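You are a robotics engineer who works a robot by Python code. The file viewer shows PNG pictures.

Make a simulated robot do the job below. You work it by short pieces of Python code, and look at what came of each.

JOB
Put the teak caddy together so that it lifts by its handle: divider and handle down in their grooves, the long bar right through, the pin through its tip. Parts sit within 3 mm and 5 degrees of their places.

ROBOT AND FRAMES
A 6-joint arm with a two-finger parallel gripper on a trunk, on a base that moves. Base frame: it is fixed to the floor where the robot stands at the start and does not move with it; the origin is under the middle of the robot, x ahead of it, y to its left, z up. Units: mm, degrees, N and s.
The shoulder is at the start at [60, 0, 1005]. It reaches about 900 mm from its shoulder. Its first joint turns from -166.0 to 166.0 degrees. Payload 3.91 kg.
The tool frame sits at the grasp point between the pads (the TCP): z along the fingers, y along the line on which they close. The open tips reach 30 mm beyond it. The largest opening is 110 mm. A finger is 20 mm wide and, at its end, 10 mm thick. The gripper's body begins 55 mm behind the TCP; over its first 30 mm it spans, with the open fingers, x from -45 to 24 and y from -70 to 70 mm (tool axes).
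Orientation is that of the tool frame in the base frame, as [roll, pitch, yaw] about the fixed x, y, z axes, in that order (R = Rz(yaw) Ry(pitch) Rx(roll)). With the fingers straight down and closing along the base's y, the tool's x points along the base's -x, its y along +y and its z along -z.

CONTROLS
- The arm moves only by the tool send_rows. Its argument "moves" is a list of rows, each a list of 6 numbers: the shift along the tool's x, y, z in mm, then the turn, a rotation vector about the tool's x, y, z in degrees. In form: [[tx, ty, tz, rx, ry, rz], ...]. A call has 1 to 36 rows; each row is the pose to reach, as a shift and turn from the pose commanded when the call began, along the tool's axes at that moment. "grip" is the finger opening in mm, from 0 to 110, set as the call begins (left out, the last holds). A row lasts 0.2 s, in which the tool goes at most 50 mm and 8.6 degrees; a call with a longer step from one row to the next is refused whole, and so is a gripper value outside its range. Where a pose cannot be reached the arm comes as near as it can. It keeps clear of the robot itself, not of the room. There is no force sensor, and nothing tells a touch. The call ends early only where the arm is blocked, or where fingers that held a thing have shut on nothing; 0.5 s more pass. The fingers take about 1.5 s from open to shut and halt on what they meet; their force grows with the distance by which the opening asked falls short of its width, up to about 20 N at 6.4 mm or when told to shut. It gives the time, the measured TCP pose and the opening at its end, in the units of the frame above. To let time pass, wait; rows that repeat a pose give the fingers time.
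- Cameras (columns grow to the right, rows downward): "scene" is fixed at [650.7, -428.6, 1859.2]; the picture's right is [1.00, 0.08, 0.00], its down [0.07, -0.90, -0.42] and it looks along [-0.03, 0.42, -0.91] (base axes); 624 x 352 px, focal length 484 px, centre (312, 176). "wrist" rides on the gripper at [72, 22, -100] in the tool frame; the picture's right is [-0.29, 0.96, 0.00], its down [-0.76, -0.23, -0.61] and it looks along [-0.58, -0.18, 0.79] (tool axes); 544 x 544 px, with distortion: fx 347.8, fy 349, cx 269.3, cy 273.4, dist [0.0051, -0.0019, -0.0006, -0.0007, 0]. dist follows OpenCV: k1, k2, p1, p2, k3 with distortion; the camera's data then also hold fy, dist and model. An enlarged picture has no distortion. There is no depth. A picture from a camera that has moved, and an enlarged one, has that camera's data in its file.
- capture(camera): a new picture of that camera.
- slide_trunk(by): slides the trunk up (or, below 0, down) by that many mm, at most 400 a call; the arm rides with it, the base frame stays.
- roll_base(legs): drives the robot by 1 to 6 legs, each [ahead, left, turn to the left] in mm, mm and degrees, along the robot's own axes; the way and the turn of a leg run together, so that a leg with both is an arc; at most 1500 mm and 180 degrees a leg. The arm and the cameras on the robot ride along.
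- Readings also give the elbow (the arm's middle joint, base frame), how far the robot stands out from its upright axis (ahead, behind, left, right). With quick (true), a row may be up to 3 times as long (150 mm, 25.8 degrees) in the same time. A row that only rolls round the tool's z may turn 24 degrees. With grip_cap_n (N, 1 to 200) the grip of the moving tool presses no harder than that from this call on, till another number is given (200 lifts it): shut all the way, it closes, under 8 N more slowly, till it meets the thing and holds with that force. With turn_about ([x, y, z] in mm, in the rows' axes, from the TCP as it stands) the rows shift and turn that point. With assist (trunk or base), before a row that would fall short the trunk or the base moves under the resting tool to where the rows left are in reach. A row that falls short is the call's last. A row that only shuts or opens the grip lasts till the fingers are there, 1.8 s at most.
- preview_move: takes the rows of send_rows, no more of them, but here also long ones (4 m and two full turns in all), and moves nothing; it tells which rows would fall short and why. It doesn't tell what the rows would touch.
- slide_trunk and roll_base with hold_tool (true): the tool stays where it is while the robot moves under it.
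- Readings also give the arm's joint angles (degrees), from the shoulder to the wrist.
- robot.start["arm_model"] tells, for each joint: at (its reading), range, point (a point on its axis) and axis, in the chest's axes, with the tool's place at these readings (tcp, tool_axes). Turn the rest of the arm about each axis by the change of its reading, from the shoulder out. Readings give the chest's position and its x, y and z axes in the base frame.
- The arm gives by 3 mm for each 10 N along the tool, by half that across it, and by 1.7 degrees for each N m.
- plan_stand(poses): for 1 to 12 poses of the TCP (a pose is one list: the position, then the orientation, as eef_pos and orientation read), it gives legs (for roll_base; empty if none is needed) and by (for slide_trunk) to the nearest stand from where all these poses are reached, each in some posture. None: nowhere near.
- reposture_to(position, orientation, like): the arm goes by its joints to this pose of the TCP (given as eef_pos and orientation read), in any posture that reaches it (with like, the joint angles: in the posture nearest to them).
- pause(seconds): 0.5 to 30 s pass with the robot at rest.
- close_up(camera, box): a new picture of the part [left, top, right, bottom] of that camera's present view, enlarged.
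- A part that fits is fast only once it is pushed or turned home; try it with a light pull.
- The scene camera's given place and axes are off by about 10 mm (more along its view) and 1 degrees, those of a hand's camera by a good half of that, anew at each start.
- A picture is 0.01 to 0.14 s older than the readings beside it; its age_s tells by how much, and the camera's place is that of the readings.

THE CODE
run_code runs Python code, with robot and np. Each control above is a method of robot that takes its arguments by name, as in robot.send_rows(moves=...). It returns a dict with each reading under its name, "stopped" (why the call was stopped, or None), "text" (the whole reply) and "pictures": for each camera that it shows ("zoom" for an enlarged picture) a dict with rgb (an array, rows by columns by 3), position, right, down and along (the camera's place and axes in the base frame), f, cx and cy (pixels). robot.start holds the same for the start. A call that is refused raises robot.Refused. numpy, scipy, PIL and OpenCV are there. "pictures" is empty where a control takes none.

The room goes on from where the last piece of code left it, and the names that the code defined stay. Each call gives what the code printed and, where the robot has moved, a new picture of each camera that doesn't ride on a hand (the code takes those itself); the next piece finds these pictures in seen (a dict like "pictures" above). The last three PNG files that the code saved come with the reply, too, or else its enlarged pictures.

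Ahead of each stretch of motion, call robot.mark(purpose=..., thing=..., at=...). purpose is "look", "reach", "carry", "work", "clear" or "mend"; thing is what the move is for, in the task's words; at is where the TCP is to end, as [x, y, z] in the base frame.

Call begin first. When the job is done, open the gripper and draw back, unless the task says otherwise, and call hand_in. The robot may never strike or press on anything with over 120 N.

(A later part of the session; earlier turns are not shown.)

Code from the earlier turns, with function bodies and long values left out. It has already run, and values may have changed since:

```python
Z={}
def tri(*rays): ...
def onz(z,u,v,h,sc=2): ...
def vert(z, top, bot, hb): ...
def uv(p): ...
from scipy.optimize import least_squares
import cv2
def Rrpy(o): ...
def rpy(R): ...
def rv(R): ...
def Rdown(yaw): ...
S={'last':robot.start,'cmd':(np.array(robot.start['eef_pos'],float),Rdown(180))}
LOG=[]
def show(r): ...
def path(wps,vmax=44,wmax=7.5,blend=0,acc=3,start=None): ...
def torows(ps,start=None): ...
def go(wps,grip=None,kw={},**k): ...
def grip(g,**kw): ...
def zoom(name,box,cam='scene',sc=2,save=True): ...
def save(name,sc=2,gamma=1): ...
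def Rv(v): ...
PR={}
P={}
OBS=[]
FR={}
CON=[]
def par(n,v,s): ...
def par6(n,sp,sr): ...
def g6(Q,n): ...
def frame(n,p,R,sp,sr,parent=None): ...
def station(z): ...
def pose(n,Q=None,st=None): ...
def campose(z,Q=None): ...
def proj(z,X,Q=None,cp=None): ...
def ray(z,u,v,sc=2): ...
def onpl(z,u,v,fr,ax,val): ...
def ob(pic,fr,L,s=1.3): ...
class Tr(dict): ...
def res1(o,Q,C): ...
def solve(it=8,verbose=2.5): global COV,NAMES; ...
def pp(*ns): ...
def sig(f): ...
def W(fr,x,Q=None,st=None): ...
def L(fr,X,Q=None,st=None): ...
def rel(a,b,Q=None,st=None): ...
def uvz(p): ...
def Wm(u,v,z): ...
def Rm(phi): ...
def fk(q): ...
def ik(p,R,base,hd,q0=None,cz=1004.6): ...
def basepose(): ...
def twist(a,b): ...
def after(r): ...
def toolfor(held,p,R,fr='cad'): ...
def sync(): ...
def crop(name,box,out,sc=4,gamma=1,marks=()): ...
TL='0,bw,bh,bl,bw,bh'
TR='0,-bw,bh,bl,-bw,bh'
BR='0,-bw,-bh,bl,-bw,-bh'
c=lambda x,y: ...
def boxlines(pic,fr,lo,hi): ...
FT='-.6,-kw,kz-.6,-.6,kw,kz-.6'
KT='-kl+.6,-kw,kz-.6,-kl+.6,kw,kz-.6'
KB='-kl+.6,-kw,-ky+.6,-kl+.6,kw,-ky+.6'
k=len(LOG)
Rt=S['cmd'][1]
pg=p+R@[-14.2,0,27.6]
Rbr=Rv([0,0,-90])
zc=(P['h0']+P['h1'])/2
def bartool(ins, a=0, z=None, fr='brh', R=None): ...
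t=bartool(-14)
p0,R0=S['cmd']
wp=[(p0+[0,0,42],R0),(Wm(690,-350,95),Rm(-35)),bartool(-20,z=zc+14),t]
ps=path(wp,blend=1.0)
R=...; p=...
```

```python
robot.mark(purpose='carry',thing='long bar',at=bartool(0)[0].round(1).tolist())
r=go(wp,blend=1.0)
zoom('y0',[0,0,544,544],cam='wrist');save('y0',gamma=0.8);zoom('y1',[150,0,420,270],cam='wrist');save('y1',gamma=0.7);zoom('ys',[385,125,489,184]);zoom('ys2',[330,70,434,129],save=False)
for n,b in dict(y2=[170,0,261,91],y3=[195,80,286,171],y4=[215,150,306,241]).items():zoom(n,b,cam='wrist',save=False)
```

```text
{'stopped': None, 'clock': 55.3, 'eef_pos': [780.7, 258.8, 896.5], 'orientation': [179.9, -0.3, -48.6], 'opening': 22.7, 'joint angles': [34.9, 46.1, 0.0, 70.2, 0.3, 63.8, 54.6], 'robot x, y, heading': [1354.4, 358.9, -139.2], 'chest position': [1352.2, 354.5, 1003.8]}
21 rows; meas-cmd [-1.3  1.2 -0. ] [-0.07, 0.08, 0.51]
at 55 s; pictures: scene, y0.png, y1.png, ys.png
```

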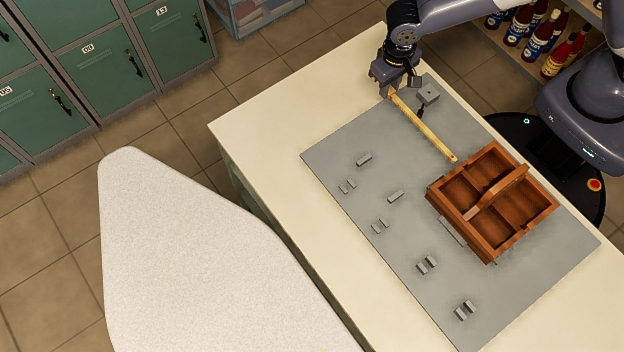

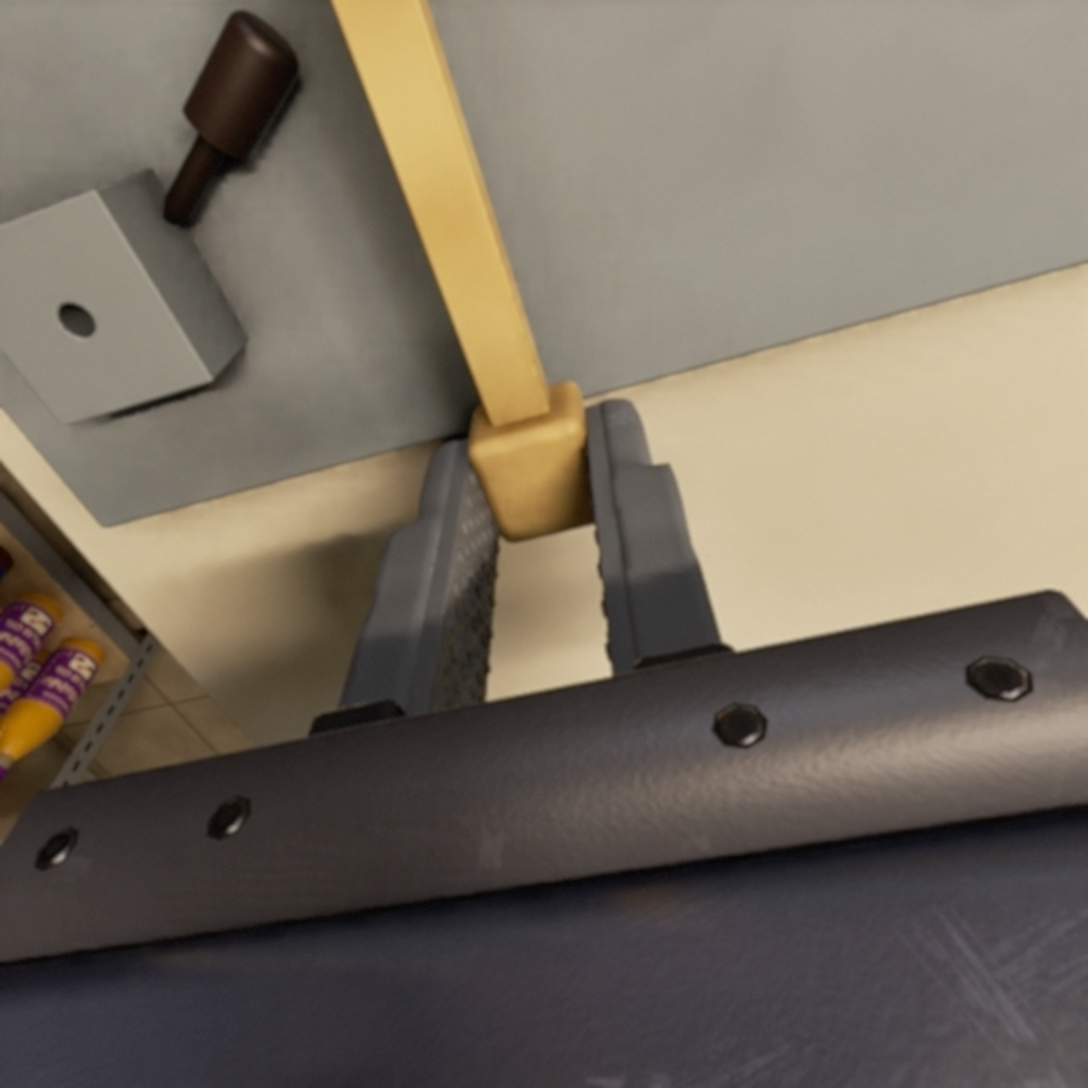

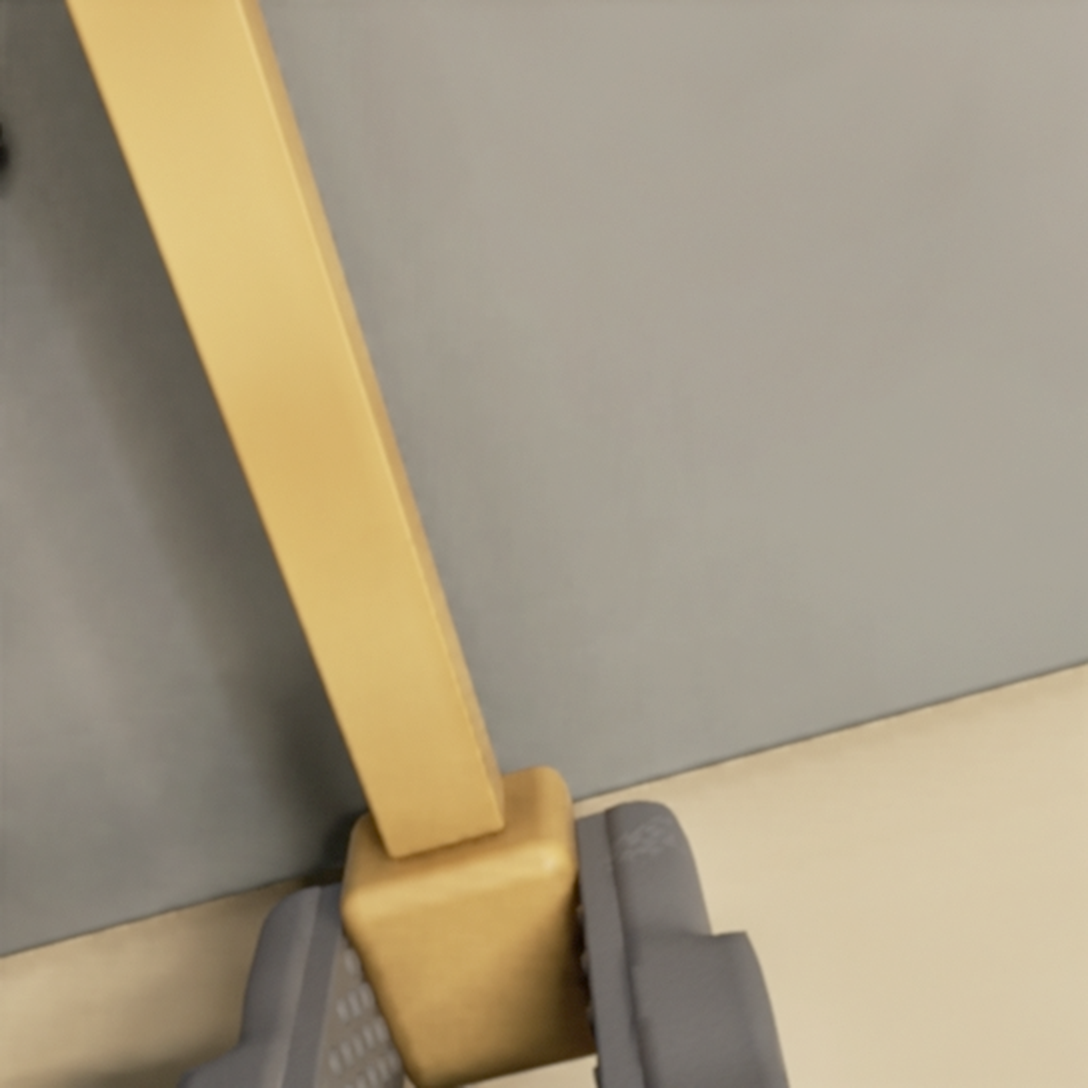

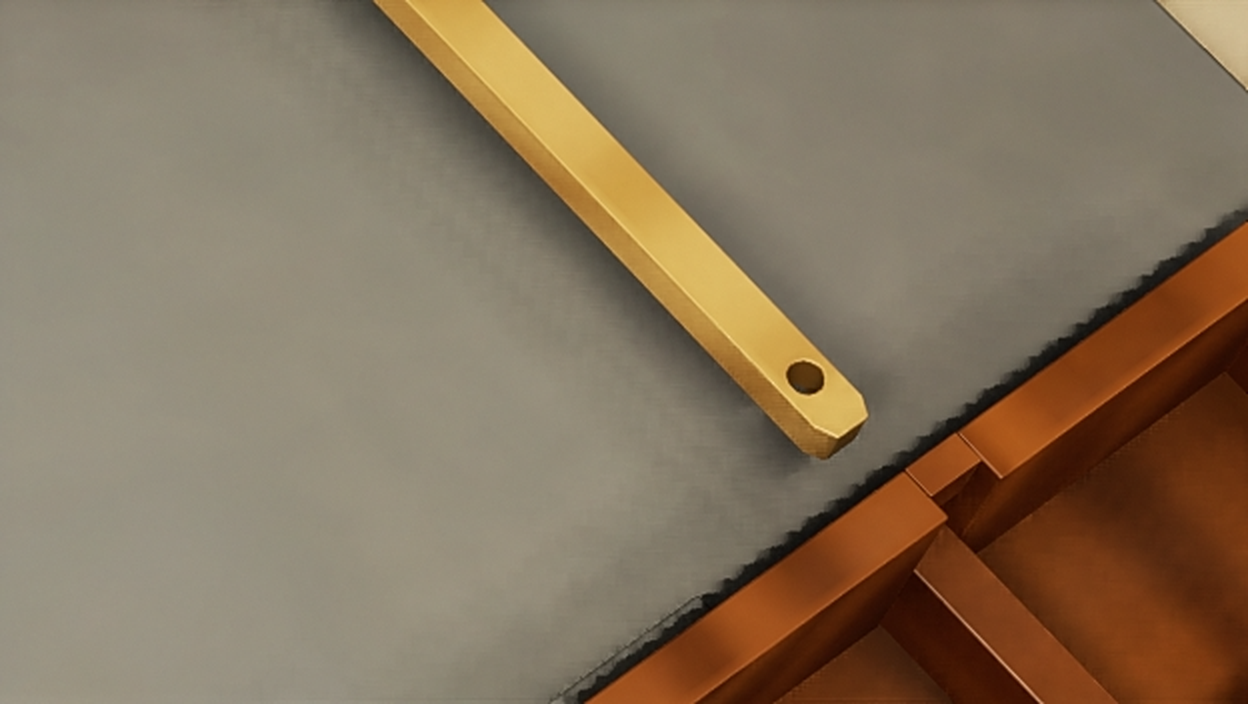

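```python
from scipy.ndimage import map_coordinates,gaussian_filter1d
def edge(pic,fr,e,t0=0,t1=1,ch=(1,0,-1),rad=10,pol=0,s=0.6,add=True,mar=12,ng=2,sm=2.0,quiet=False):
    z=Z[pic]
    if z['cam']=='wrist' or (fr in FR and FR[fr][2]=='tool'):station(z)
    X=np.array(eval('('+e+')',{},P),float).reshape(2,3);A,B=[W(fr,x,None,z['st']) for x in X]
    tt=np.linspace(t0,t1,3000);o,Rc=campose(z);XX=A+np.outer(tt,B-A);XX=XX[(XX-o)@Rc[:,2]>5];q=proj(z,XX);h,w=z['rgb'].shape[:2]
    q=q[(q[:,0]>mar)&(q[:,1]>mar)&(q[:,0]<2*w-mar)&(q[:,1]<2*h-mar)]
    if len(q)<3:print(pic,'not seen');return
    a,b=q[0],q[-1];Ln=np.linalg.norm(b-a);d=(b-a)/Ln;n=np.array([-d[1],d[0]]);I=z['rgb'].astype(float)@np.array(ch,float)
    ss=np.arange(4,Ln-4,8.);rr=np.arange(-rad-6,rad+6.01,0.25);offs=[]
    for x in ss:
        pts=a+d*(x+np.arange(-3,4,2))[:,None,None]+n*rr[None,:,None]
        pr=map_coordinates(I,[pts[...,1]/2-.5,pts[...,0]/2-.5],order=1,mode='nearest').mean(0);g=gaussian_filter1d(pr,sm*4,order=1);g=g*pol if pol else abs(g);g[abs(rr)>rad]=0
        i=np.clip(g.argmax(),1,len(g)-2);den=g[i-1]-2*g[i]+g[i+1];offs.append(rr[i]+(0.25*0.5*(g[i-1]-g[i+1])/den if den else 0))
    offs=np.array(offs);c=least_squares(lambda c:c[0]+c[1]*ss/Ln-offs,[np.median(offs),0],loss='cauchy',f_scale=0.5).x;rs=c[0]+c[1]*ss/Ln-offs
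    if not quiet:print(pic,e[:14],'len %d off %.2f..%.2f mad %.2f'%(Ln,c[0],c[0]+c[1],np.median(abs(rs))))
    out=[(*(a+d*f*Ln+n*(c[0]+c[1]*f)),e) for f in((0.2,0.8) if ng==2 else (0.5,))]
    if add:ob(pic,fr,out,s)
    return out
TLs='0,bw,bh,90,bw,bh';BRs='0,-bw,-bh,90,-bw,-bh'
for n in('y2','y3','y4','y1'):
    edge(n,'brh',TLs,0.08,1,rad=25,add=False);edge(n,'brh',BRs,0.08,1,rad=25,add=False)
for n in('v2','v3','v4','v1'):
    edge(n,'brh',TLs,0.08,1,rad=25,add=False);edge(n,'brh',BRs,0.08,1,rad=25,add=False)
edge('ys','brh',TL,0.05,0.97,rad=20,add=False);edge('ys','brh',BR,0.05,0.97,rad=20,add=False)
zoom('y5',[0,0,220,220],cam='wrist');save('ys2');crop('ys',[740,320,900,480],'x1',6)
```

```text
y2 0,bw,bh,90,bw, len 932 off 13.25..20.07 mad 0.09
y2 0,-bw,-bh,90,- len 1115 off 10.90..18.39 mad 0.07
y3 0,bw,bh,90,bw, len 1126 off 6.37..14.47 mad 0.08
y3 0,-bw,-bh,90,- len 1116 off 4.66..12.20 mad 0.09
y4 0,bw,bh,90,bw, len 598 off 3.83..7.86 mad 0.10
y4 0,-bw,-bh,90,- len 363 off 3.46..5.89 mad 0.07
y1 0,bw,bh,90,bw, len 838 off 0.93..6.73 mad 0.11
y1 0,-bw,-bh,90,- len 745 off 1.41..6.37 mad 0.09
v2 0,bw,bh,90,bw, len 932 off 13.36..20.56 mad 0.20
v2 0,-bw,-bh,90,- len 1115 off -24.84..-24.90 mad 0.02
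v3 0,bw,bh,90,bw, len 1126 off 4.16..14.42 mad 0.18
v3 0,-bw,-bh,90,- len 1116 off 6.42..15.00 mad 0.16
v4 0,bw,bh,90,bw, len 598 off 1.74..6.08 mad 0.20
v4 0,-bw,-bh,90,- len 363 off 5.12..7.80 mad 0.10
v1 0,bw,bh,90,bw, len 838 off 0.11..6.96 mad 0.29
v1 0,-bw,-bh,90,- len 745 off 2.89..7.96 mad 0.30
ys 0,bw,bh,bl,bw, len 509 off 4.72..10.05 mad 0.08
ys 0,-bw,-bh,bl,- len 585 off 4.48..10.34 mad 0.06
at 55 s; pictures: y5.png, ys2.png, x1.png
```

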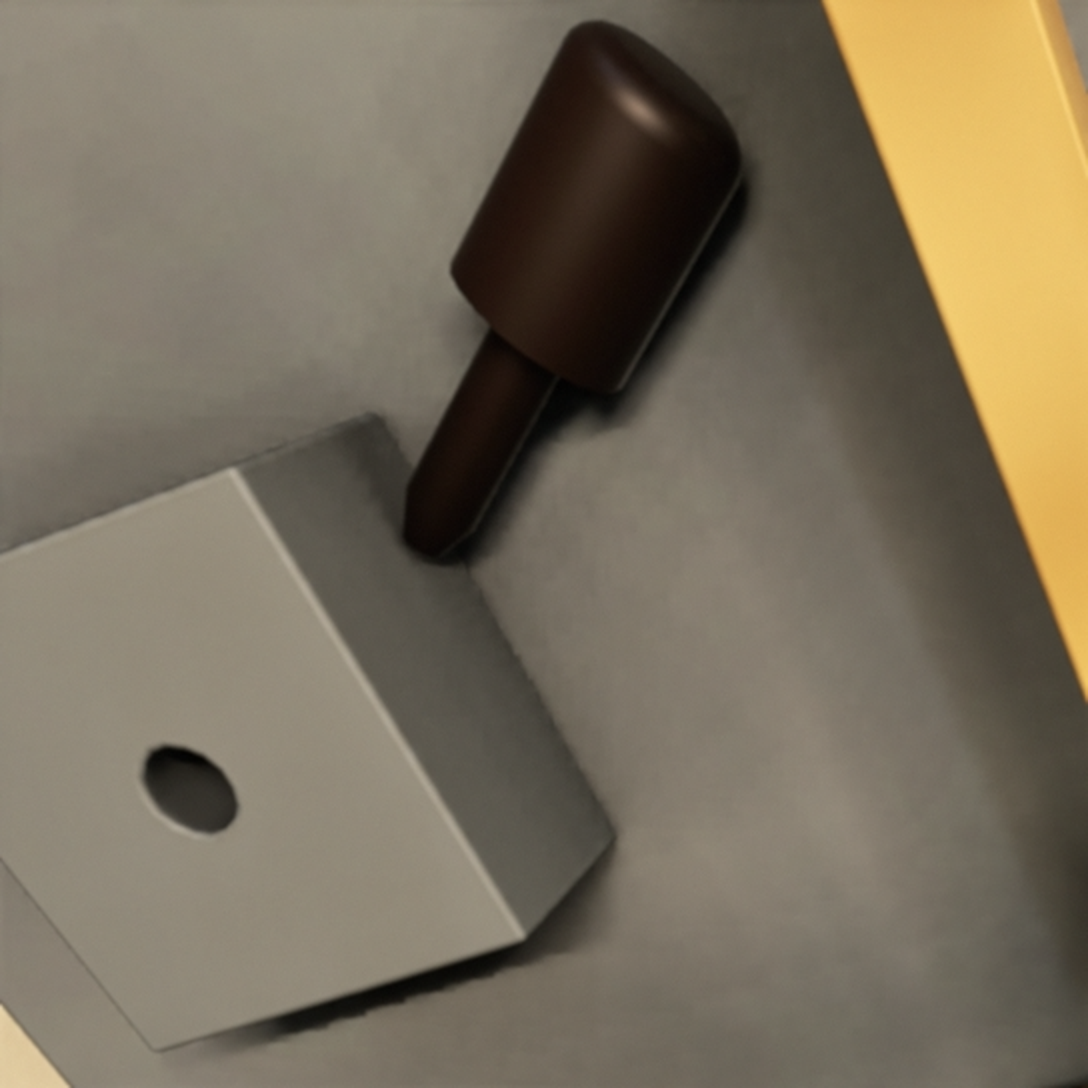

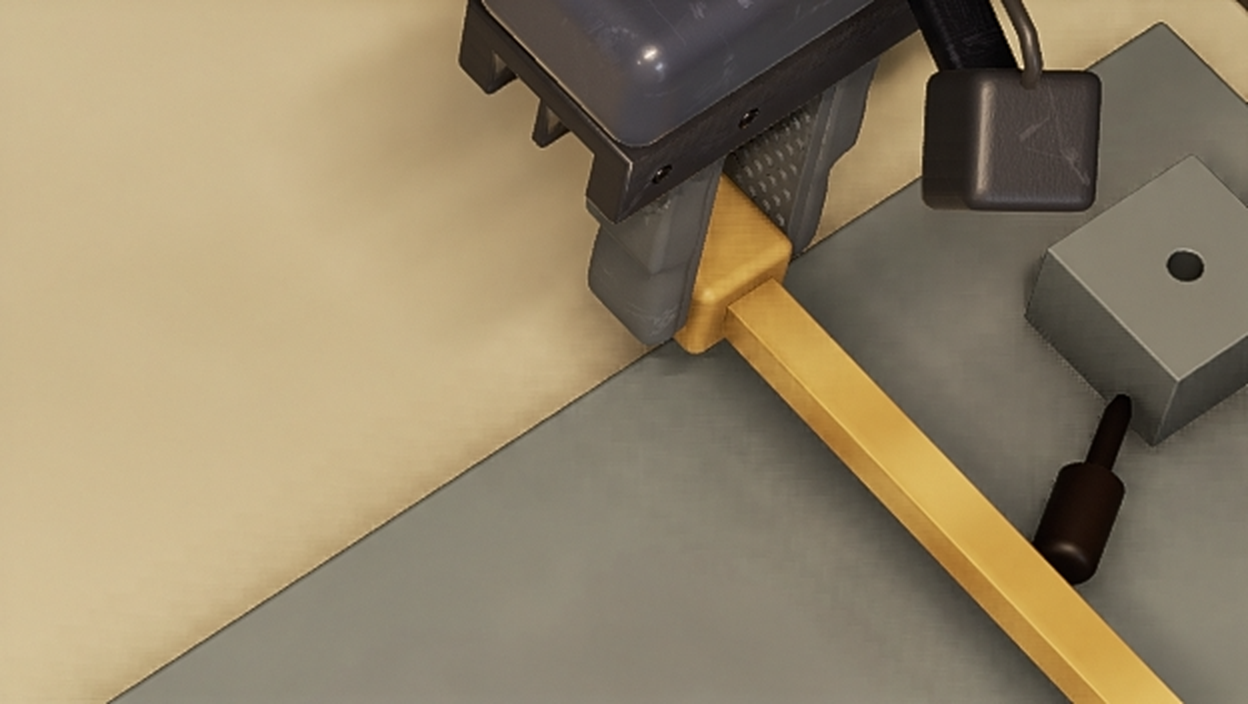

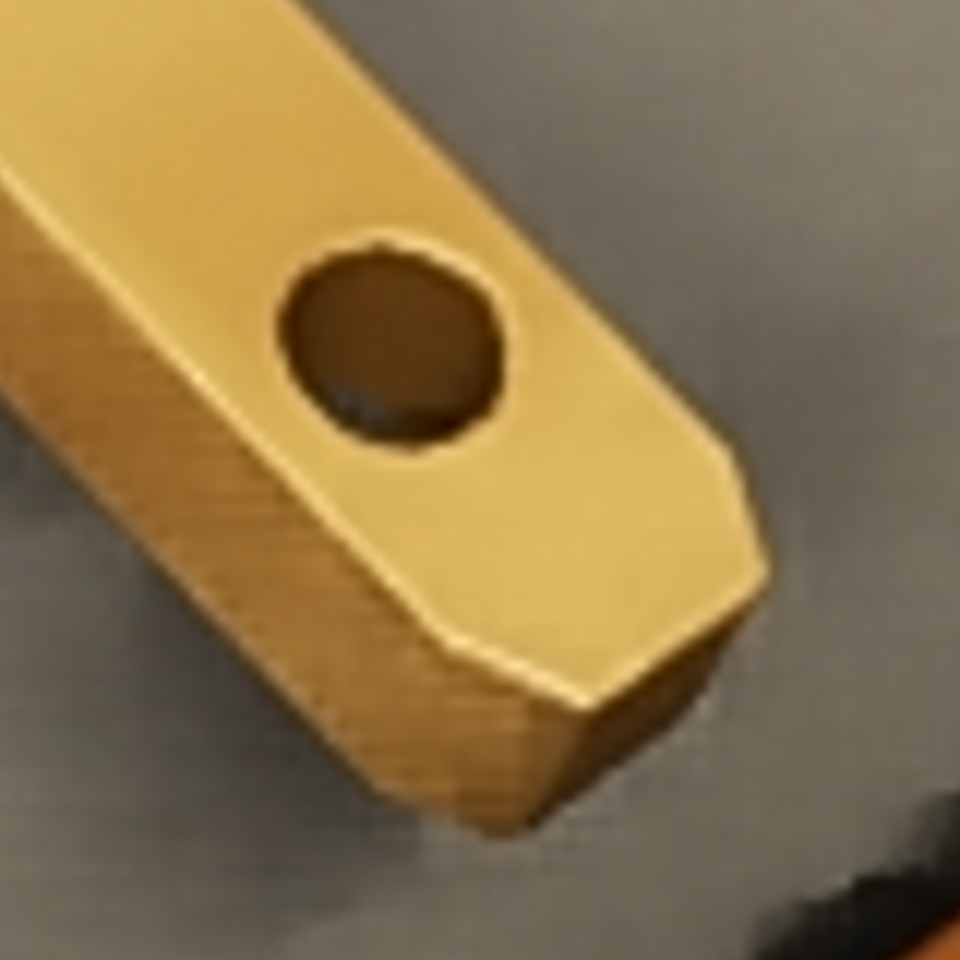

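```python
PR['brh_r2']=(0,2.);PR['brh_p1']=(0,0.3);PR['brh_r0']=(0,0.6)
par('b_x',-0.5,2)
for n in('y2','y3','y4'):
    edge(n,'brh',TLs,0.08,1,rad=25,s=0.7,quiet=True);edge(n,'brh',BRs,0.08,1,rad=25,s=0.7,quiet=True)
for n,t0,t1 in(('ys',0.05,0.96),('ys2',0.03,0.33)):
    edge(n,'brh',TL,t0,t1,rad=15,s=0.4);edge(n,'brh',BR,t0,t1,rad=15,s=0.4)
c=lambda x,y:(740+x/6,320+y/6)
ob('ys','brh',[(*c(393,346),'bp,0,bh'),(*c(592,709),'bl,-bt,bh'),(*c(772,574),'bl,bt,bh'),(*c(730,452),'bl-bc,bw,bh'),(*c(450,642),'bl-bc,-bw,bh'),(*c(513,848),'bl,-bt,-bh'),(*c(375,786),'bl-bc,-bw,-bh'),(*c(4,178),TR)],0.8)
ob('ys2','brh',[(728,307,'b_x,-bw,bh'),(774,279,'b_x,bw,bh')])
ob('y1','brh',[(393,859,'b_x,bw,bh'),(503,829,'b_x,-bw,bh'),(241,2,TR)],2)
ob('y5','mat',[(233,467,'k0,kv0,kh'),(524,939,'k0,kv1,kh'),(158,1052,'k1,kv1,kh'),(617,837,'k0,kv1,0'),(371,411,'k0,kv0,0'),(189,789,'(k0+k1)/2,(kv0+kv1)/2,kh')],2)
ob('ys2','mat',[(1049,250,'k0,kv1,kh'),(1192,154,'k1,kv1,kh'),(1178,380,'k0,kv0,kh'),(1185.5,265.5,'(k0+k1)/2,(kv0+kv1)/2,kh')],1)
q=onpl('ys2',1161,22,'mat',2,0);par('mu1',q[0],5);par('mv1',q[1],5)
ENW='500,mv1,0,mu1,mv1,0';ENE='mu1,mv1,0,mu1,-860,0';lum=(1,1,1)
zoom('ys3',[295,105,399,164],save=False);zoom('y6',[340,70,544,274],cam='wrist',save=False);zoom('y7',[0,150,200,350],cam='wrist',save=False)
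edge('ys3','mat',ENW,0.03,0.55,rad=12,s=0.5);edge('pin','mat',ENW,0.5,0.98,rad=12,s=0.5);edge('pin','mat',ENE,0.01,0.4,rad=12,s=0.5)
edge('y6','mat',ENW,0.03,0.55,rad=25,s=0.8);edge('y7','mat',ENW,0.82,0.98,rad=25,s=0.8);edge('y7','mat',ENE,0.005,0.3,rad=25,s=0.8)
solve();k=len(LOG);pp('brh');pp('bw','bh','bl','bp','b_x','h0','h1','g1');pp('st%d'%k)
def tipinfo(fr,k):
    print('pose',sig(lambda Q:rel('cad',fr,Q,k)))
    print('tip-hole',sig(lambda Q:L('cad',W(fr,[Q['bl'],0,0],Q,k),Q)-[0,Q['Lb'],(Q['h0']+Q['h1'])/2]))
tipinfo('brh',k)
```

```text
ys 0,bw,bh,bl,bw, len 497 off 4.71..9.94 mad 0.08
ys 0,-bw,-bh,bl,- len 573 off 4.48..10.22 mad 0.07
ys2 0,bw,bh,bl,bw, len 314 off -0.37..2.73 mad 0.06
ys2 0,-bw,-bh,bl,- len 313 off 0.03..3.31 mad 0.05
ys3 500,mv1,0,mu1, len 975 off -3.86..-2.52 mad 0.08
pin 500,mv1,0,mu1, len 696 off -2.42..-1.20 mad 0.08
pin mu1,mv1,0,mu1, len 831 off -2.16..-1.12 mad 0.05
y6 500,mv1,0,mu1, len 1053 off -12.00..-11.79 mad 0.06
y7 500,mv1,0,mu1, len 548 off -11.99..-11.68 mad 0.08
y7 mu1,mv1,0,mu1, len 378 off 1.87..1.61 mad 0.06
rms 1.03 n 469
  out c1 cad [631. 428.] -Ia,g2,H [ 2.7 -3. ]
  out d3 mat [556. 190.] a0,av1,ah [3.5 4.5]
  out p1 hdh [658. 748.] -hx,hw,ht1 [-4.9 -1.3]
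  out q1 cad [603.  16.] Ga,-g2,H [-1.2  5.9]
  out q1 cad [ 147. 1072.] g1,Ib,H [ 5.2 -4.2]
  out s0 mat [828. 100.] r1,qv1,rh [-0.7  3.2]
brh_p0 0.15(0.41); brh_r0 -0.16(0.32); brh_p1 -0.07(0.10); brh_r1 0.06(0.17); brh_p2 0.03(0.58); brh_r2 -0.34(0.06)
bw 5.91(0.03); bh 4.73(0.06); bl 218.02(0.38); bp 205.14(0.38); b_x -0.17(0.39); h0 31.59(0.37); h1 42.63(0.35); g1 6.53(0.02)
st23_p0 0.47(0.30); st23_r0 0.11(0.07); st23_p1 -0.20(0.28); st23_r1 -0.07(0.09); st23_p2 0.02(0.30); st23_r2 0.16(0.05)
pose ([0.07, 329.86, 36.93, -0.14, 0.13, -90.01], [0.29, 0.43, 0.5, 0.34, 0.13, 0.07])
tip-hole ([0.01, 15.01, -0.66], [0.36, 0.17, 0.67])
at 55 s; pictures: 152_zoom.png, 153_zoom.png, 154_zoom.png
```

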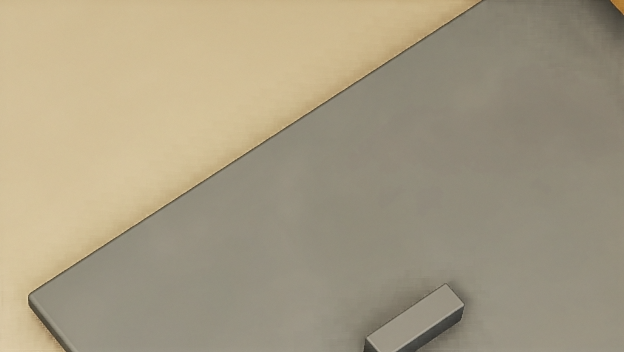

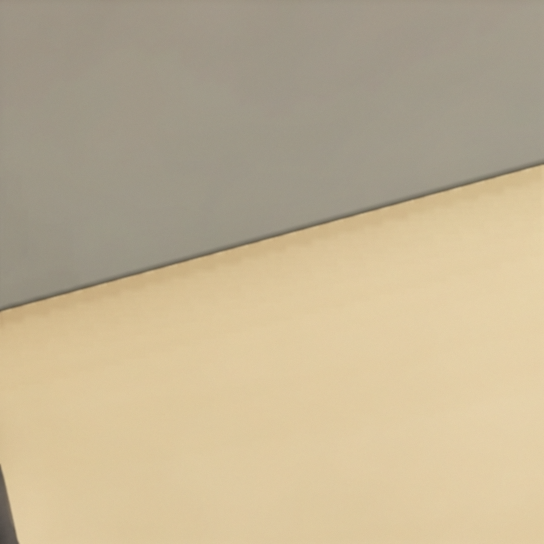

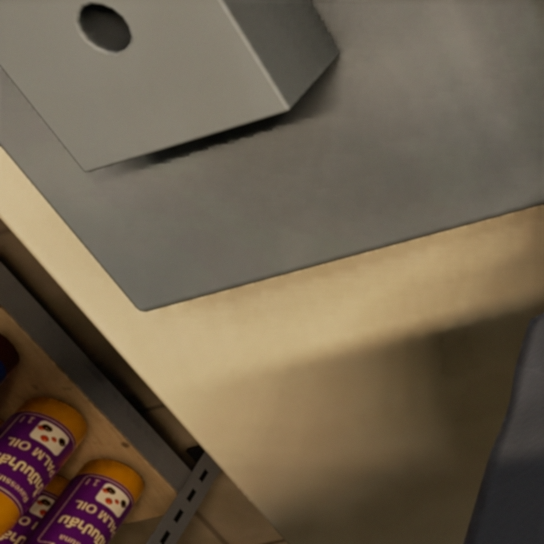

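```python
_res1=res1
def res1(o,Q,C):
    if 'r' not in o:return _res1(o,Q,C)
    z=Z[o['pic']];k=(o['fr'],z['st'])
    if k not in C:C[k]=pose(o['fr'],Q,z['st'])
    k2=('cam',z['cam'],z['st'])
    if k2 not in C:C[k2]=campose(z,Q)
    p,R=C[k];oc,Rc=C[k2];X=(np.array(eval(o['c'],{},Q),float).reshape(-1,3)@R.T+p-oc)@Rc
    d=np.array([(o['uv'][0]/2-z['cx'])/z['f'],(o['uv'][1]/2-z['cy'])/z['f'],1]);a=X[1]-X[0];n=np.cross(d,a);nn=np.linalg.norm(n);n=n/nn
    dist=n@X[0];dep=np.cross(X[0],a)@n/nn
    if 'sg' not in o:o['sg']=np.sign(n@(Rc.T@R@-np.array(o['out'],float)))
    return np.array([(dist-o['sg']*eval(o['r'],{},Q))*2*z['f']/dep/np.hypot(n[0],n[1])/o['s'],0])
def rounded(o,e,r,out): o['e']=e;o['c']=compile('('+e+')','e','eval');o['r']=r;o['out']=out
par('rc',0.5,0.2);par('rm',1,0.5);par('rb',0.3,0.15)
RE={ENW:('500,mv1-rm,-rm,mu1,mv1-rm,-rm','rm',[0,1,1]),ENE:('mu1-rm,mv1,-rm,mu1-rm,-860,-rm','rm',[1,0,1])}
for e in(TL,TLs):RE[e]=('0,bw-rb,bh-rb,bl,bw-rb,bh-rb','rb',[0,1,1])
for e in(BR,BRs):RE[e]=('0,-bw+rb,-bh+rb,bl,-bw+rb,-bh+rb','rb',[0,-1,-1])
CE={'NE':('La,-Lb,H,La,Lb,H','La-rc,-Lb,H-rc,La-rc,Lb,H-rc',[1,0,1]),'SW':('-La,-Lb,H,-La,Lb,H','-La+rc,-Lb,H-rc,-La+rc,Lb,H-rc',[-1,0,1]),'NW':('-La,Lb,H,La,Lb,H','-La,Lb-rc,H-rc,La,Lb-rc,H-rc',[0,1,1]),'SE':('-La,-Lb,H,La,-Lb,H','-La,-Lb+rc,H-rc,La,-Lb+rc,H-rc',[0,-1,1]),'SWb':('-La,-Lb,0,-La,Lb,0','-La+rc,-Lb,rc,-La+rc,Lb,rc',[-1,0,-1])}
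for a,b,c_ in CE.values():RE[a]=(b,'rc',c_)
par('mv0',onpl('all',1203,486,'mat',2,0)[1],5);ESE='500,mv0,0,mu1,mv0,0';par('mu0',onpl('ys3',56,594,'mat',2,0)[0],5);ESW='mu0,mv1,0,mu0,-860,0'
RE[ESE]=('500,mv0+rm,-rm,mu1,mv0+rm,-rm','rm',[0,-1,1]);RE[ESW]=('mu0+rm,mv1,-rm,mu0+rm,-860,-rm','rm',[-1,0,1])
for pic,en,t0,t1 in [('g1','NW',.02,.98),('g1','NE',.02,.98),('t1','NE',.02,.98),('t1','SE',.02,.98),('g2','SE',.3,.98),('c1','SWb',.65,.98),('g2','SWb',.02,.3),('ys','NW',.02,.98),
  ('i1','NE',.33,.98),('j0','NE',.47,.98),('k0','NE',.25,.98),('k0','SW',.15,.95),('n0','SE',.02,.98),('p0','SE',.02,.98),('p0','NW',.05,.98),('p2','SE',.02,.98),('p3','NW',.02,.98),('p4','NW',.02,.98),('p0','SW',.02,.35),('q0','SE',.02,.98),('q0','NW',.05,.98),('q0','SW',.02,.35),('r0','SE',.02,.98),('r0','NW',.05,.98),('r0','SW',.02,.35)]:
    print(en,end=' ');edge(pic,'cad',CE[en][0],t0,t1,rad=7,s=0.6 if Z[pic]['f']<3000 and Z[pic]['cam']=='scene' or Z[pic]['f']<400 else 1.0)
for pic,e,t0,t1,rad in [('t1',ENE,.3,.95,6),('g2',ENE,.3,.95,6),('ys',ENE,.1,.95,6),('i1',ENE,.3,.68,10),('i0',ENE,.2,.65,6),('j0',ENE,.3,.62,6),('k0',ENE,.5,.7,6),('s0',ESW,.05,.25,8),('s0',ESW,.34,.46,8),('v0',ESW,.05,.25,8),('n0',ESW,.5,.98,8),('n1',ESW,.5,.98,14),('i2',ESW,.2,.65,14),('p4',ENW,.15,.9,14)]:
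    edge(pic,'mat',e,t0,t1,rad=rad,s=0.6 if Z[pic]['cam']=='scene' or Z[pic]['f']<400 else 1.0)
```

```text
NW g1 -La,Lb,H,La,Lb len 914 off -0.74..-0.26 mad 0.10
NE g1 La,-Lb,H,La,Lb len 464 off 0.00..0.18 mad 0.04
NE t1 La,-Lb,H,La,Lb len 641 off -0.54..-0.05 mad 0.07
SE t1 -La,-Lb,H,La,- len 319 off 0.36..0.19 mad 0.06
SE g2 -La,-Lb,H,La,- len 641 off 0.37..0.14 mad 0.11
SWb c1 -La,-Lb,0,-La, len 349 off 0.72..-0.19 mad 0.32
SWb g2 -La,-Lb,0,-La, len 251 off -0.08..-0.02 mad 0.32
NW ys -La,Lb,H,La,Lb len 784 off -0.75..-0.41 mad 0.10
NE i1 La,-Lb,H,La,Lb len 729 off 0.97..1.97 mad 0.10
NE j0 La,-Lb,H,La,Lb len 319 off 1.50..1.46 mad 0.09
NE k0 La,-Lb,H,La,Lb len 582 off 0.74..-0.62 mad 0.46
SW k0 -La,-Lb,H,-La, len 546 off -1.74..-0.97 mad 0.15
SE n0 -La,-Lb,H,La,- len 214 off 0.56..0.15 mad 0.11
SE p0 -La,-Lb,H,La,- len 459 off 0.31..-0.14 mad 0.21
NW p0 -La,Lb,H,La,Lb len 494 off 0.52..1.19 mad 0.20
SE p2 -La,-Lb,H,La,- len 1064 off 0.23..-0.07 mad 0.36
NW p3 -La,Lb,H,La,Lb len 1217 off -0.61..0.51 mad 0.22
NW p4 -La,Lb,H,La,Lb len 540 off 0.62..-0.09 mad 0.24
SW p0 -La,-Lb,H,-La, len 157 off -0.84..-0.84 mad 0.08
SE q0 -La,-Lb,H,La,- len 480 off 0.13..0.26 mad 0.18
NW q0 -La,Lb,H,La,Lb len 526 off 0.13..1.48 mad 0.23
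SW q0 -La,-Lb,H,-La, len 167 off -1.42..-1.28 mad 0.05
SE r0 -La,-Lb,H,La,- len 541 off 0.23..-0.94 mad 0.11
NW r0 -La,Lb,H,La,Lb len 584 off 0.73..1.43 mad 0.25
SW r0 -La,-Lb,H,-La, len 186 off -0.73..-0.78 mad 0.07
t1 mu1,mv1,0,mu1, len 831 off 0.35..0.65 mad 0.07
g2 mu1,mv1,0,mu1, len 115 off 0.43..0.60 mad 0.06
ys mu1,mv1,0,mu1, len 95 off -0.14..0.06 mad 0.04
i1 mu1,mv1,0,mu1, len 697 off -5.23..-3.86 mad 0.10
i0 mu1,mv1,0,mu1, len 496 off -2.11..-2.14 mad 0.17
j0 mu1,mv1,0,mu1, len 419 off -1.98..-1.59 mad 0.08
k0 mu1,mv1,0,mu1, len 293 off -1.64..-1.42 mad 0.11
s0 mu0,mv1,0,mu0, len 380 off -5.27..-4.33 mad 0.13
s0 mu0,mv1,0,mu0, len 190 off -4.70..-3.60 mad 0.25
v0 mu0,mv1,0,mu0, len 378 off -5.46..-4.59 mad 0.11
n0 mu0,mv1,0,mu0, len 566 off -3.76..-2.52 mad 0.12
n1 mu0,mv1,0,mu0, len 1157 off -9.39..-6.76 mad 0.13
i2 mu0,mv1,0,mu0, len 563 off -8.64..-7.55 mad 0.13
p4 500,mv1,0,mu1, len 521 off 1.89..2.59 mad 0.10
at 55 s; pictures: none, as the robot has not moved
```

```python
OBS[:]=[o for o in OBS if not(o['fr']=='br' and o['e'] in(TL,BR) and o['pic'] in('bt','t6','i3','p4','s1')) and not(o['pic']=='q1' and len(eval('('+o['e']+')',{},P))==3)]
edge('bt','br',TL,.02,.96,rad=7,s=.6);edge('t6','br',TL,.03,.96,rad=7,s=.6);edge('i3','br',TL,.04,.96,rad=7,s=1);edge('i3','br',BR,.04,.96,rad=5,s=1.5);edge('p4','br',TL,.05,.96,rad=7,s=1);edge('s1','br',TL,.04,.96,rad=7,s=1)
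blk=[(915,148,'r1,qv1,rh'),(974,169,'r1,qv0,rh'),(798,374,'r0,qv1,rh'),(265,243,'r0,rv0,rh'),(324,409,'b1,av1,ah'),(318,500,'a1,av1,ah')]
ob('v0','mat',blk);ob('v1','mat',[(1001,750,'r0,qv1,rh'),(50,826,'b1,av1,ah'),(38,1005,'a1,av1,ah')],2)
frame('brg',FR['brh'][0],FR['brh'][1],[1.5,0.3,1.5],[0.6,1.5,2],'tool')
for i in range(3):P['brg_p%d'%i]=P['brh_p%d'%i];P['brg_r%d'%i]=P['brh_r%d'%i]
for n in('v2','v3','v4'):
    edge(n,'brg',TLs,0.08,1,rad=8,s=1.5);edge(n,'brg',BRs,0.08,1,rad=8,s=1.5)
kg=Z['v0']['st']
CON.append(lambda Q:(L('mat',W('brg',[Q['bl'],0,-Q['bh']],Q,kg),Q)[2]-0.1)/0.2)
CON.append(lambda Q:(L('mat',W('brg',[-2,0,-Q['ky']],Q,kg),Q)[2]-0.05)/0.15)
for i in range(3):CON.append(lambda Q,i=i:(Q['brg_p%d'%i]-Q['brh_p%d'%i])/0.08)
CON.append(lambda Q:(Q['brg_r0']-Q['brh_r0'])/0.1);CON.append(lambda Q:(Q['brg_r2']-Q['brh_r2'])/0.06);CON.append(lambda Q:(Q['brh_r1']-Q['brg_r1']-0.08)/0.15)
CON.append(lambda Q:(rel('cad','dvh',Q,Z['m0']['st'])[2]-Q['F']-Q['dh'])/0.25);CON.append(lambda Q:(rel('cad','hdh',Q,Z['r0']['st'])[2]-Q['F'])/0.15)
def fixround():
    for o in OBS:
        if 'r' not in o and o['e'] in RE and not(o['pic']=='d3'):rounded(o,*RE[o['e']])
fixround();solve(verbose=3);pp('brh');pp('brg');pp('bw','bh','bl','h0','h1','g1','F','dh','H','rc','rm','rb','M');pp('st%d'%k);pp('he');pp('cad');tipinfo('brh',k)
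```

```text
bt 0,bw,bh,bl,bw, len 451 off -0.58..-0.47 mad 0.09
t6 0,bw,bh,bl,bw, len 283 off -0.36..-0.45 mad 0.08
i3 0,bw,bh,bl,bw, len 868 off -0.36..0.54 mad 0.13
i3 0,-bw,-bh,bl,- len 917 off 0.78..0.41 mad 0.17
p4 0,bw,bh,bl,bw, len 986 off -1.03..-0.40 mad 0.15
s1 0,bw,bh,bl,bw, len 696 off -1.00..-1.13 mad 0.23
v2 0,bw,bh,90,bw, len 989 off -0.11..0.80 mad 0.18
v2 0,-bw,-bh,90,- len 1112 off 2.34..2.33 mad 0.16
v3 0,bw,bh,90,bw, len 1136 off -2.24..0.27 mad 0.22
v3 0,-bw,-bh,90,- len 1114 off 2.09..3.09 mad 0.17
v4 0,bw,bh,90,bw, len 593 off -2.26..-2.01 mad 0.21
v4 0,-bw,-bh,90,- len 359 off 1.60..1.84 mad 0.09
rms 0.96 n 577
  out c1 cad [631. 428.] -Ia,g2,H [ 2.8 -2.9]
brh_p0 0.16(0.37); brh_r0 -0.03(0.26); brh_p1 -0.08(0.08); brh_r1 0.07(0.12); brh_p2 0.06(0.50); brh_r2 -0.34(0.05)
brg_p0 0.16(0.38); brg_r0 -0.13(0.27); brg_p1 -0.10(0.08); brg_r1 -0.07(0.12); brg_p2 0.12(0.49); brg_r2 -0.39(0.06)
bw 5.93(0.02); bh 4.78(0.07); bl 217.99(0.35); h0 31.50(0.33); h1 42.53(0.30); g1 6.53(0.02); F 8.08(0.20); dh 23.05(0.22); H 55.10(0.16); rc 0.11(0.10); rm 2.03(0.39); rb 0.12(0.11); M 831.42(0.49)
st23_p0 0.48(0.29); st23_r0 0.11(0.07); st23_p1 -0.28(0.26); st23_r1 -0.05(0.08); st23_p2 0.06(0.28); st23_r2 0.17(0.05)
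he_p0 0.28(0.13); he_r0 -0.26(0.05); he_p1 -1.60(0.30); he_r1 -0.53(0.04); he_p2 -3.48(0.41); he_r2 -0.02(0.04)
cad_p0 -19.01(0.34); cad_r0 0.00(0.00); cad_p1 -4.08(0.38); cad_r1 0.00(0.00); cad_p2 0.00(0.00); cad_r2 0.02(0.02)
pose ([0.05, 329.81, 36.84, -0.02, 0.12, -90.01], [0.23, 0.38, 0.39, 0.27, 0.1, 0.05])
tip-hole ([-0.0, 14.95, -0.64], [0.26, 0.14, 0.53])
at 55 s; pictures: none, as the robot has not moved
```

```python
def transfer(old,new,fr,exprs=None,half=22,s=1.0):
    zo,zn=Z[old],Z[new];station(zn);Io=cv2.cvtColor(zo['rgb'],cv2.COLOR_RGB2GRAY).astype(np.float32);In=cv2.cvtColor(zn['rgb'],cv2.COLOR_RGB2GRAY).astype(np.float32);out=[]
    for o in [o for o in OBS if o['pic']==old and o['fr']==fr and (exprs is None or o['e'] in exprs)]:
        x=np.array(eval(o['c'],{},P),float)
        if len(x)!=3:continue
        h=W(fr,x)[2];X=onz(old,*o['uv'],h);q=proj(zn,X);cx,cy=np.round(q/2).astype(int);m=half+14
        if min(cx,cy)<m or max(cx,cy)>543-m:continue
        g=np.array([[proj(zo,onz(new,2*(cx+i+.5),2*(cy+j+.5),h)) for i in(-half,half)] for j in(-half,half)]).reshape(4,2)/2-.5
        Hm=cv2.getPerspectiveTransform(np.float32([[0,0],[2*half,0],[0,2*half],[2*half,2*half]]),np.float32(g))
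        T_=cv2.warpPerspective(Io,Hm,(2*half+1,2*half+1),flags=cv2.INTER_CUBIC|cv2.WARP_INVERSE_MAP,borderMode=cv2.BORDER_REPLICATE)
        hp=lambda a:cv2.GaussianBlur(a,(0,0),1)-cv2.GaussianBlur(a,(0,0),3)
        Rr=cv2.matchTemplate(hp(In[cy-m:cy+m+1,cx-m:cx+m+1]),hp(T_)[4:-4,4:-4],cv2.TM_CCOEFF_NORMED);j,i=np.unravel_index(Rr[1:-1,1:-1].argmax(),Rr[1:-1,1:-1].shape);j+=1;i+=1
        n_=Rr[j-1:j+2,i-1:i+2].astype(float);gr=np.array([n_[1,2]-n_[1,0],n_[2,1]-n_[0,1]])/2;hxy=(n_[2,2]+n_[0,0]-n_[0,2]-n_[2,0])/4
        d=-np.linalg.solve([[n_[1,2]+n_[1,0]-2*n_[1,1],hxy],[hxy,n_[2,1]+n_[0,1]-2*n_[1,1]]],gr);sh=2*(np.array([i,j])+d-18)
        print(' ',o['e'],(q+sh).round(1),'shift',sh.round(1),'ncc %.2f'%Rr[j,i])
        if Rr[j,i]>0.7:out.append((*(q+sh),o['e']))
    ob(new,fr,out,s)
def nudge(d,**k):  # shift in the caddy's axes, orientation kept
    p,R=S['cmd'];return go([(p+pose('cad')[1]@np.array(x,float),R) for x in np.atleast_2d(d)],**k)
r=nudge([0,-12.9,0.5],vmax=3.5,acc=2)
def barstation(t,fr,prev):
    frame(fr,FR['brh'][0],FR['brh'][1],[1.5,0.3,1.5],[0.6,1.5,2],'tool')
    for i in range(3):
        P[fr+'_p%d'%i]=P[prev+'_p%d'%i];P[fr+'_r%d'%i]=P[prev+'_r%d'%i];PR[fr+'_p%d'%i]=(0,20);PR[fr+'_r%d'%i]=(0,20)
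for n,b in dict(A2=[170,0,261,91],A3=[195,80,286,171],A4=[215,150,306,241],A5=[0,30,220,250],A6=[340,70,544,274],A7=[0,150,200,350]).items():zoom(n,b,cam='wrist',save=False)
zoom('As',[385,125,489,184]);zoom('As2',[330,70,434,129],save=False);save('A5')
for n in('A2','A3','A4'):
    edge(n,'brh',TLs,0.08,1,rad=8,add=False);edge(n,'brh',BRs,0.08,1,rad=8,add=False)
for n in('y2','y3','y4'):
    edge(n,'brh',TLs,0.08,1,rad=8,add=False);edge(n,'brh',BRs,0.08,1,rad=8,add=False)
```

```text
{'stopped': None, 'clock': 56.8, 'eef_pos': [789.4, 246.8, 897.6], 'orientation': [179.9, -0.3, -48.6], 'opening': 22.7, 'joint angles': [33.6, 45.2, 0.0, 71.9, 0.3, 63.1, 55.7], 'robot x, y, heading': [1354.4, 358.9, -139.2], 'chest position': [1352.2, 354.5, 1003.8]}
6 rows; meas-cmd [-1.1 -1.   0.6] [-0.07, 0.08, 0.51]
A2 0,bw,bh,90,bw, len 986 off 0.38..0.79 mad 0.08
A2 0,-bw,-bh,90,- len 1113 off -1.18..-1.70 mad 0.06
A3 0,bw,bh,90,bw, len 1137 off 0.86..0.90 mad 0.08
A3 0,-bw,-bh,90,- len 1113 off -0.35..-0.80 mad 0.08
A4 0,bw,bh,90,bw, len 594 off 0.89..0.49 mad 0.13
A4 0,-bw,-bh,90,- len 358 off -0.74..-0.82 mad 0.04
y2 0,bw,bh,90,bw, len 986 off 0.85..1.31 mad 0.09
y2 0,-bw,-bh,90,- len 1113 off -0.89..-1.12 mad 0.07
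y3 0,bw,bh,90,bw, len 1137 off 1.00..1.34 mad 0.08
y3 0,-bw,-bh,90,- len 1113 off -0.24..-0.42 mad 0.08
y4 0,bw,bh,90,bw, len 594 off 0.87..0.78 mad 0.10
y4 0,-bw,-bh,90,- len 358 off -0.60..-0.70 mad 0.06
at 57 s; pictures: scene, As.png, A5.png
```

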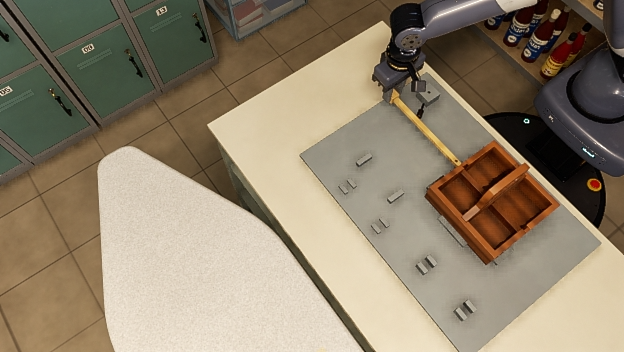

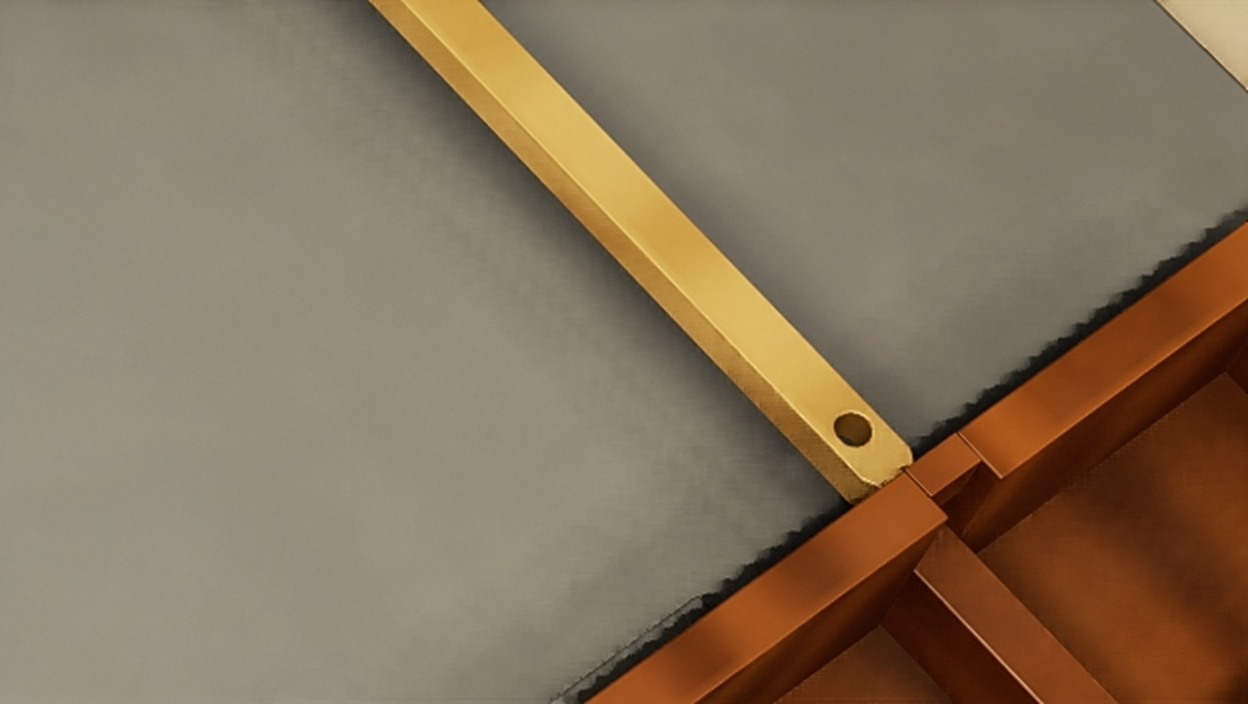

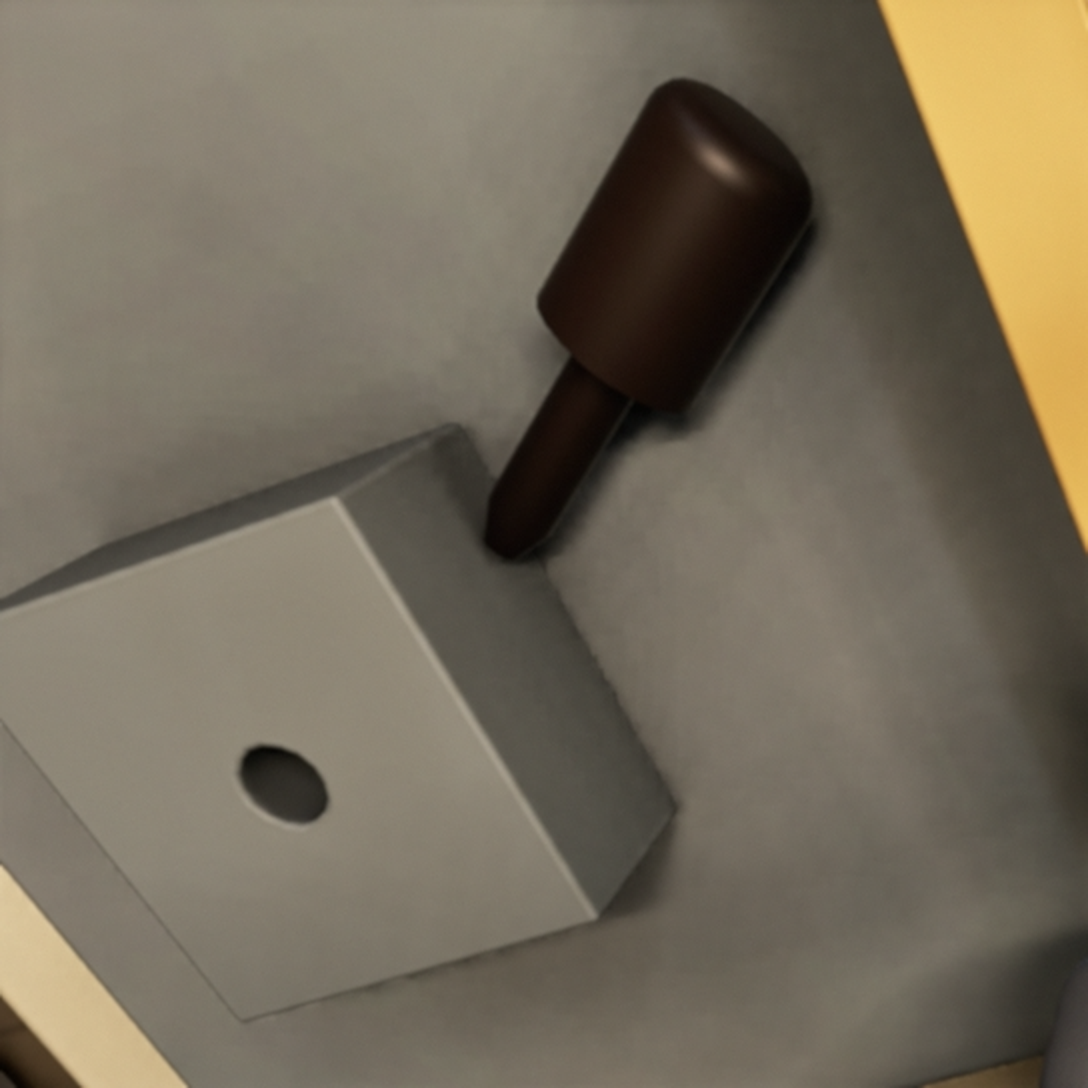

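```python
ob('A5','mat',[(334,496,'k0,kv0,kh'),(597,918,'k0,kv1,kh'),(242,1023,'k1,kv1,kh'),(679,807,'k0,kv1,0'),(455,421,'k0,kv0,0'),(282,785,'(k0+k1)/2,(kv0+kv1)/2,kh')],2)
for n,t0,t1 in(('As',0.05,0.95),('As2',0.03,0.27)):
    edge(n,'brh',TL,t0,t1,rad=15,s=0.4);edge(n,'brh',BR,t0,t1,rad=15,s=0.4)
def holecentre(pic,u,v,r=26):
    a=Z[pic]['rgb'].astype(float)[...,1];yy,xx=np.mgrid[:a.shape[0],:a.shape[1]]
    for _ in range(3):
        m=np.hypot(2*xx+1-u,2*yy+1-v)<r*0.8;hi,lo=np.percentile(a[m],92),np.percentile(a[m],40);w=np.clip((hi-a)/(hi-lo)*2-0.5,0,1)*m;u,v=((2*xx+1)*w).sum()/w.sum(),((2*yy+1)*w).sum()/w.sum()
    return u,v
print(holecentre('ys',805,377),740+393/6,320+346/6);hc=holecentre('As',853,429);print(hc)
ob('As','brh',[(*hc,'bp,0,bh')],0.8)
solve(verbose=3)
edge('A6','mat',ENW,0.03,0.55,rad=15,s=0.8);edge('A7','mat',ENW,0.82,0.98,rad=15,s=0.8);edge('A7','mat',ENE,0.005,0.3,rad=15,s=0.8)
fixround();solve(verbose=3);k=len(LOG);tipinfo('brh',k-1);tipinfo('brh',k);pp('st%d'%k)
print(sig(lambda Q:rel('cad','brh',Q,k)-rel('cad','brh',Q,k-1)))
```

```text
As 0,bw,bh,bl,bw, len 571 off 0.41..1.30 mad 0.09
As 0,-bw,-bh,bl,- len 647 off -0.12..0.63 mad 0.08
As2 0,bw,bh,bl,bw, len 253 off -0.11..0.12 mad 0.06
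As2 0,-bw,-bh,bl,- len 251 off -0.67..-0.20 mad 0.05
(np.float64(805.4823948588266), np.float64(377.8379454289622)) 805.5 377.6666666666667
(np.float64(853.0813353700961), np.float64(430.02740213336966))
rms 0.96 n 592
  out c1 cad [631. 428.] -Ia,g2,H [ 2.8 -2.9]
A6 500,mv1,0,mu1, len 1043 off 8.77..7.38 mad 0.07
A7 500,mv1,0,mu1, len 526 off 5.91..5.57 mad 0.12
A7 mu1,mv1,0,mu1, len 492 off 8.46..9.93 mad 0.09
rms 0.95 n 598
  out c1 cad [631. 428.] -Ia,g2,H [ 2.8 -2.9]
pose ([-0.05, 329.69, 36.95, -0.05, 0.13, -90.01], [0.22, 0.38, 0.36, 0.27, 0.1, 0.05])
tip-hole ([-0.07, 14.92, -0.51], [0.25, 0.13, 0.51])
pose ([-1.17, 316.31, 37.55, -0.07, 0.09, -89.93], [0.22, 0.38, 0.36, 0.27, 0.1, 0.05])
tip-hole ([-0.89, 1.55, 0.21], [0.26, 0.17, 0.54])
st24_p0 -0.63(0.25); st24_r0 0.05(0.06); st24_p1 -0.29(0.23); st24_r1 -0.02(0.07); st24_p2 0.36(0.25); st24_r2 0.08(0.05)
([-1.12, -13.37, 0.59, -0.03, -0.03, 0.08], [0.17, 0.12, 0.25, 0.04, 0.07, 0.03])
at 57 s; pictures: none, as the robot has not moved
```

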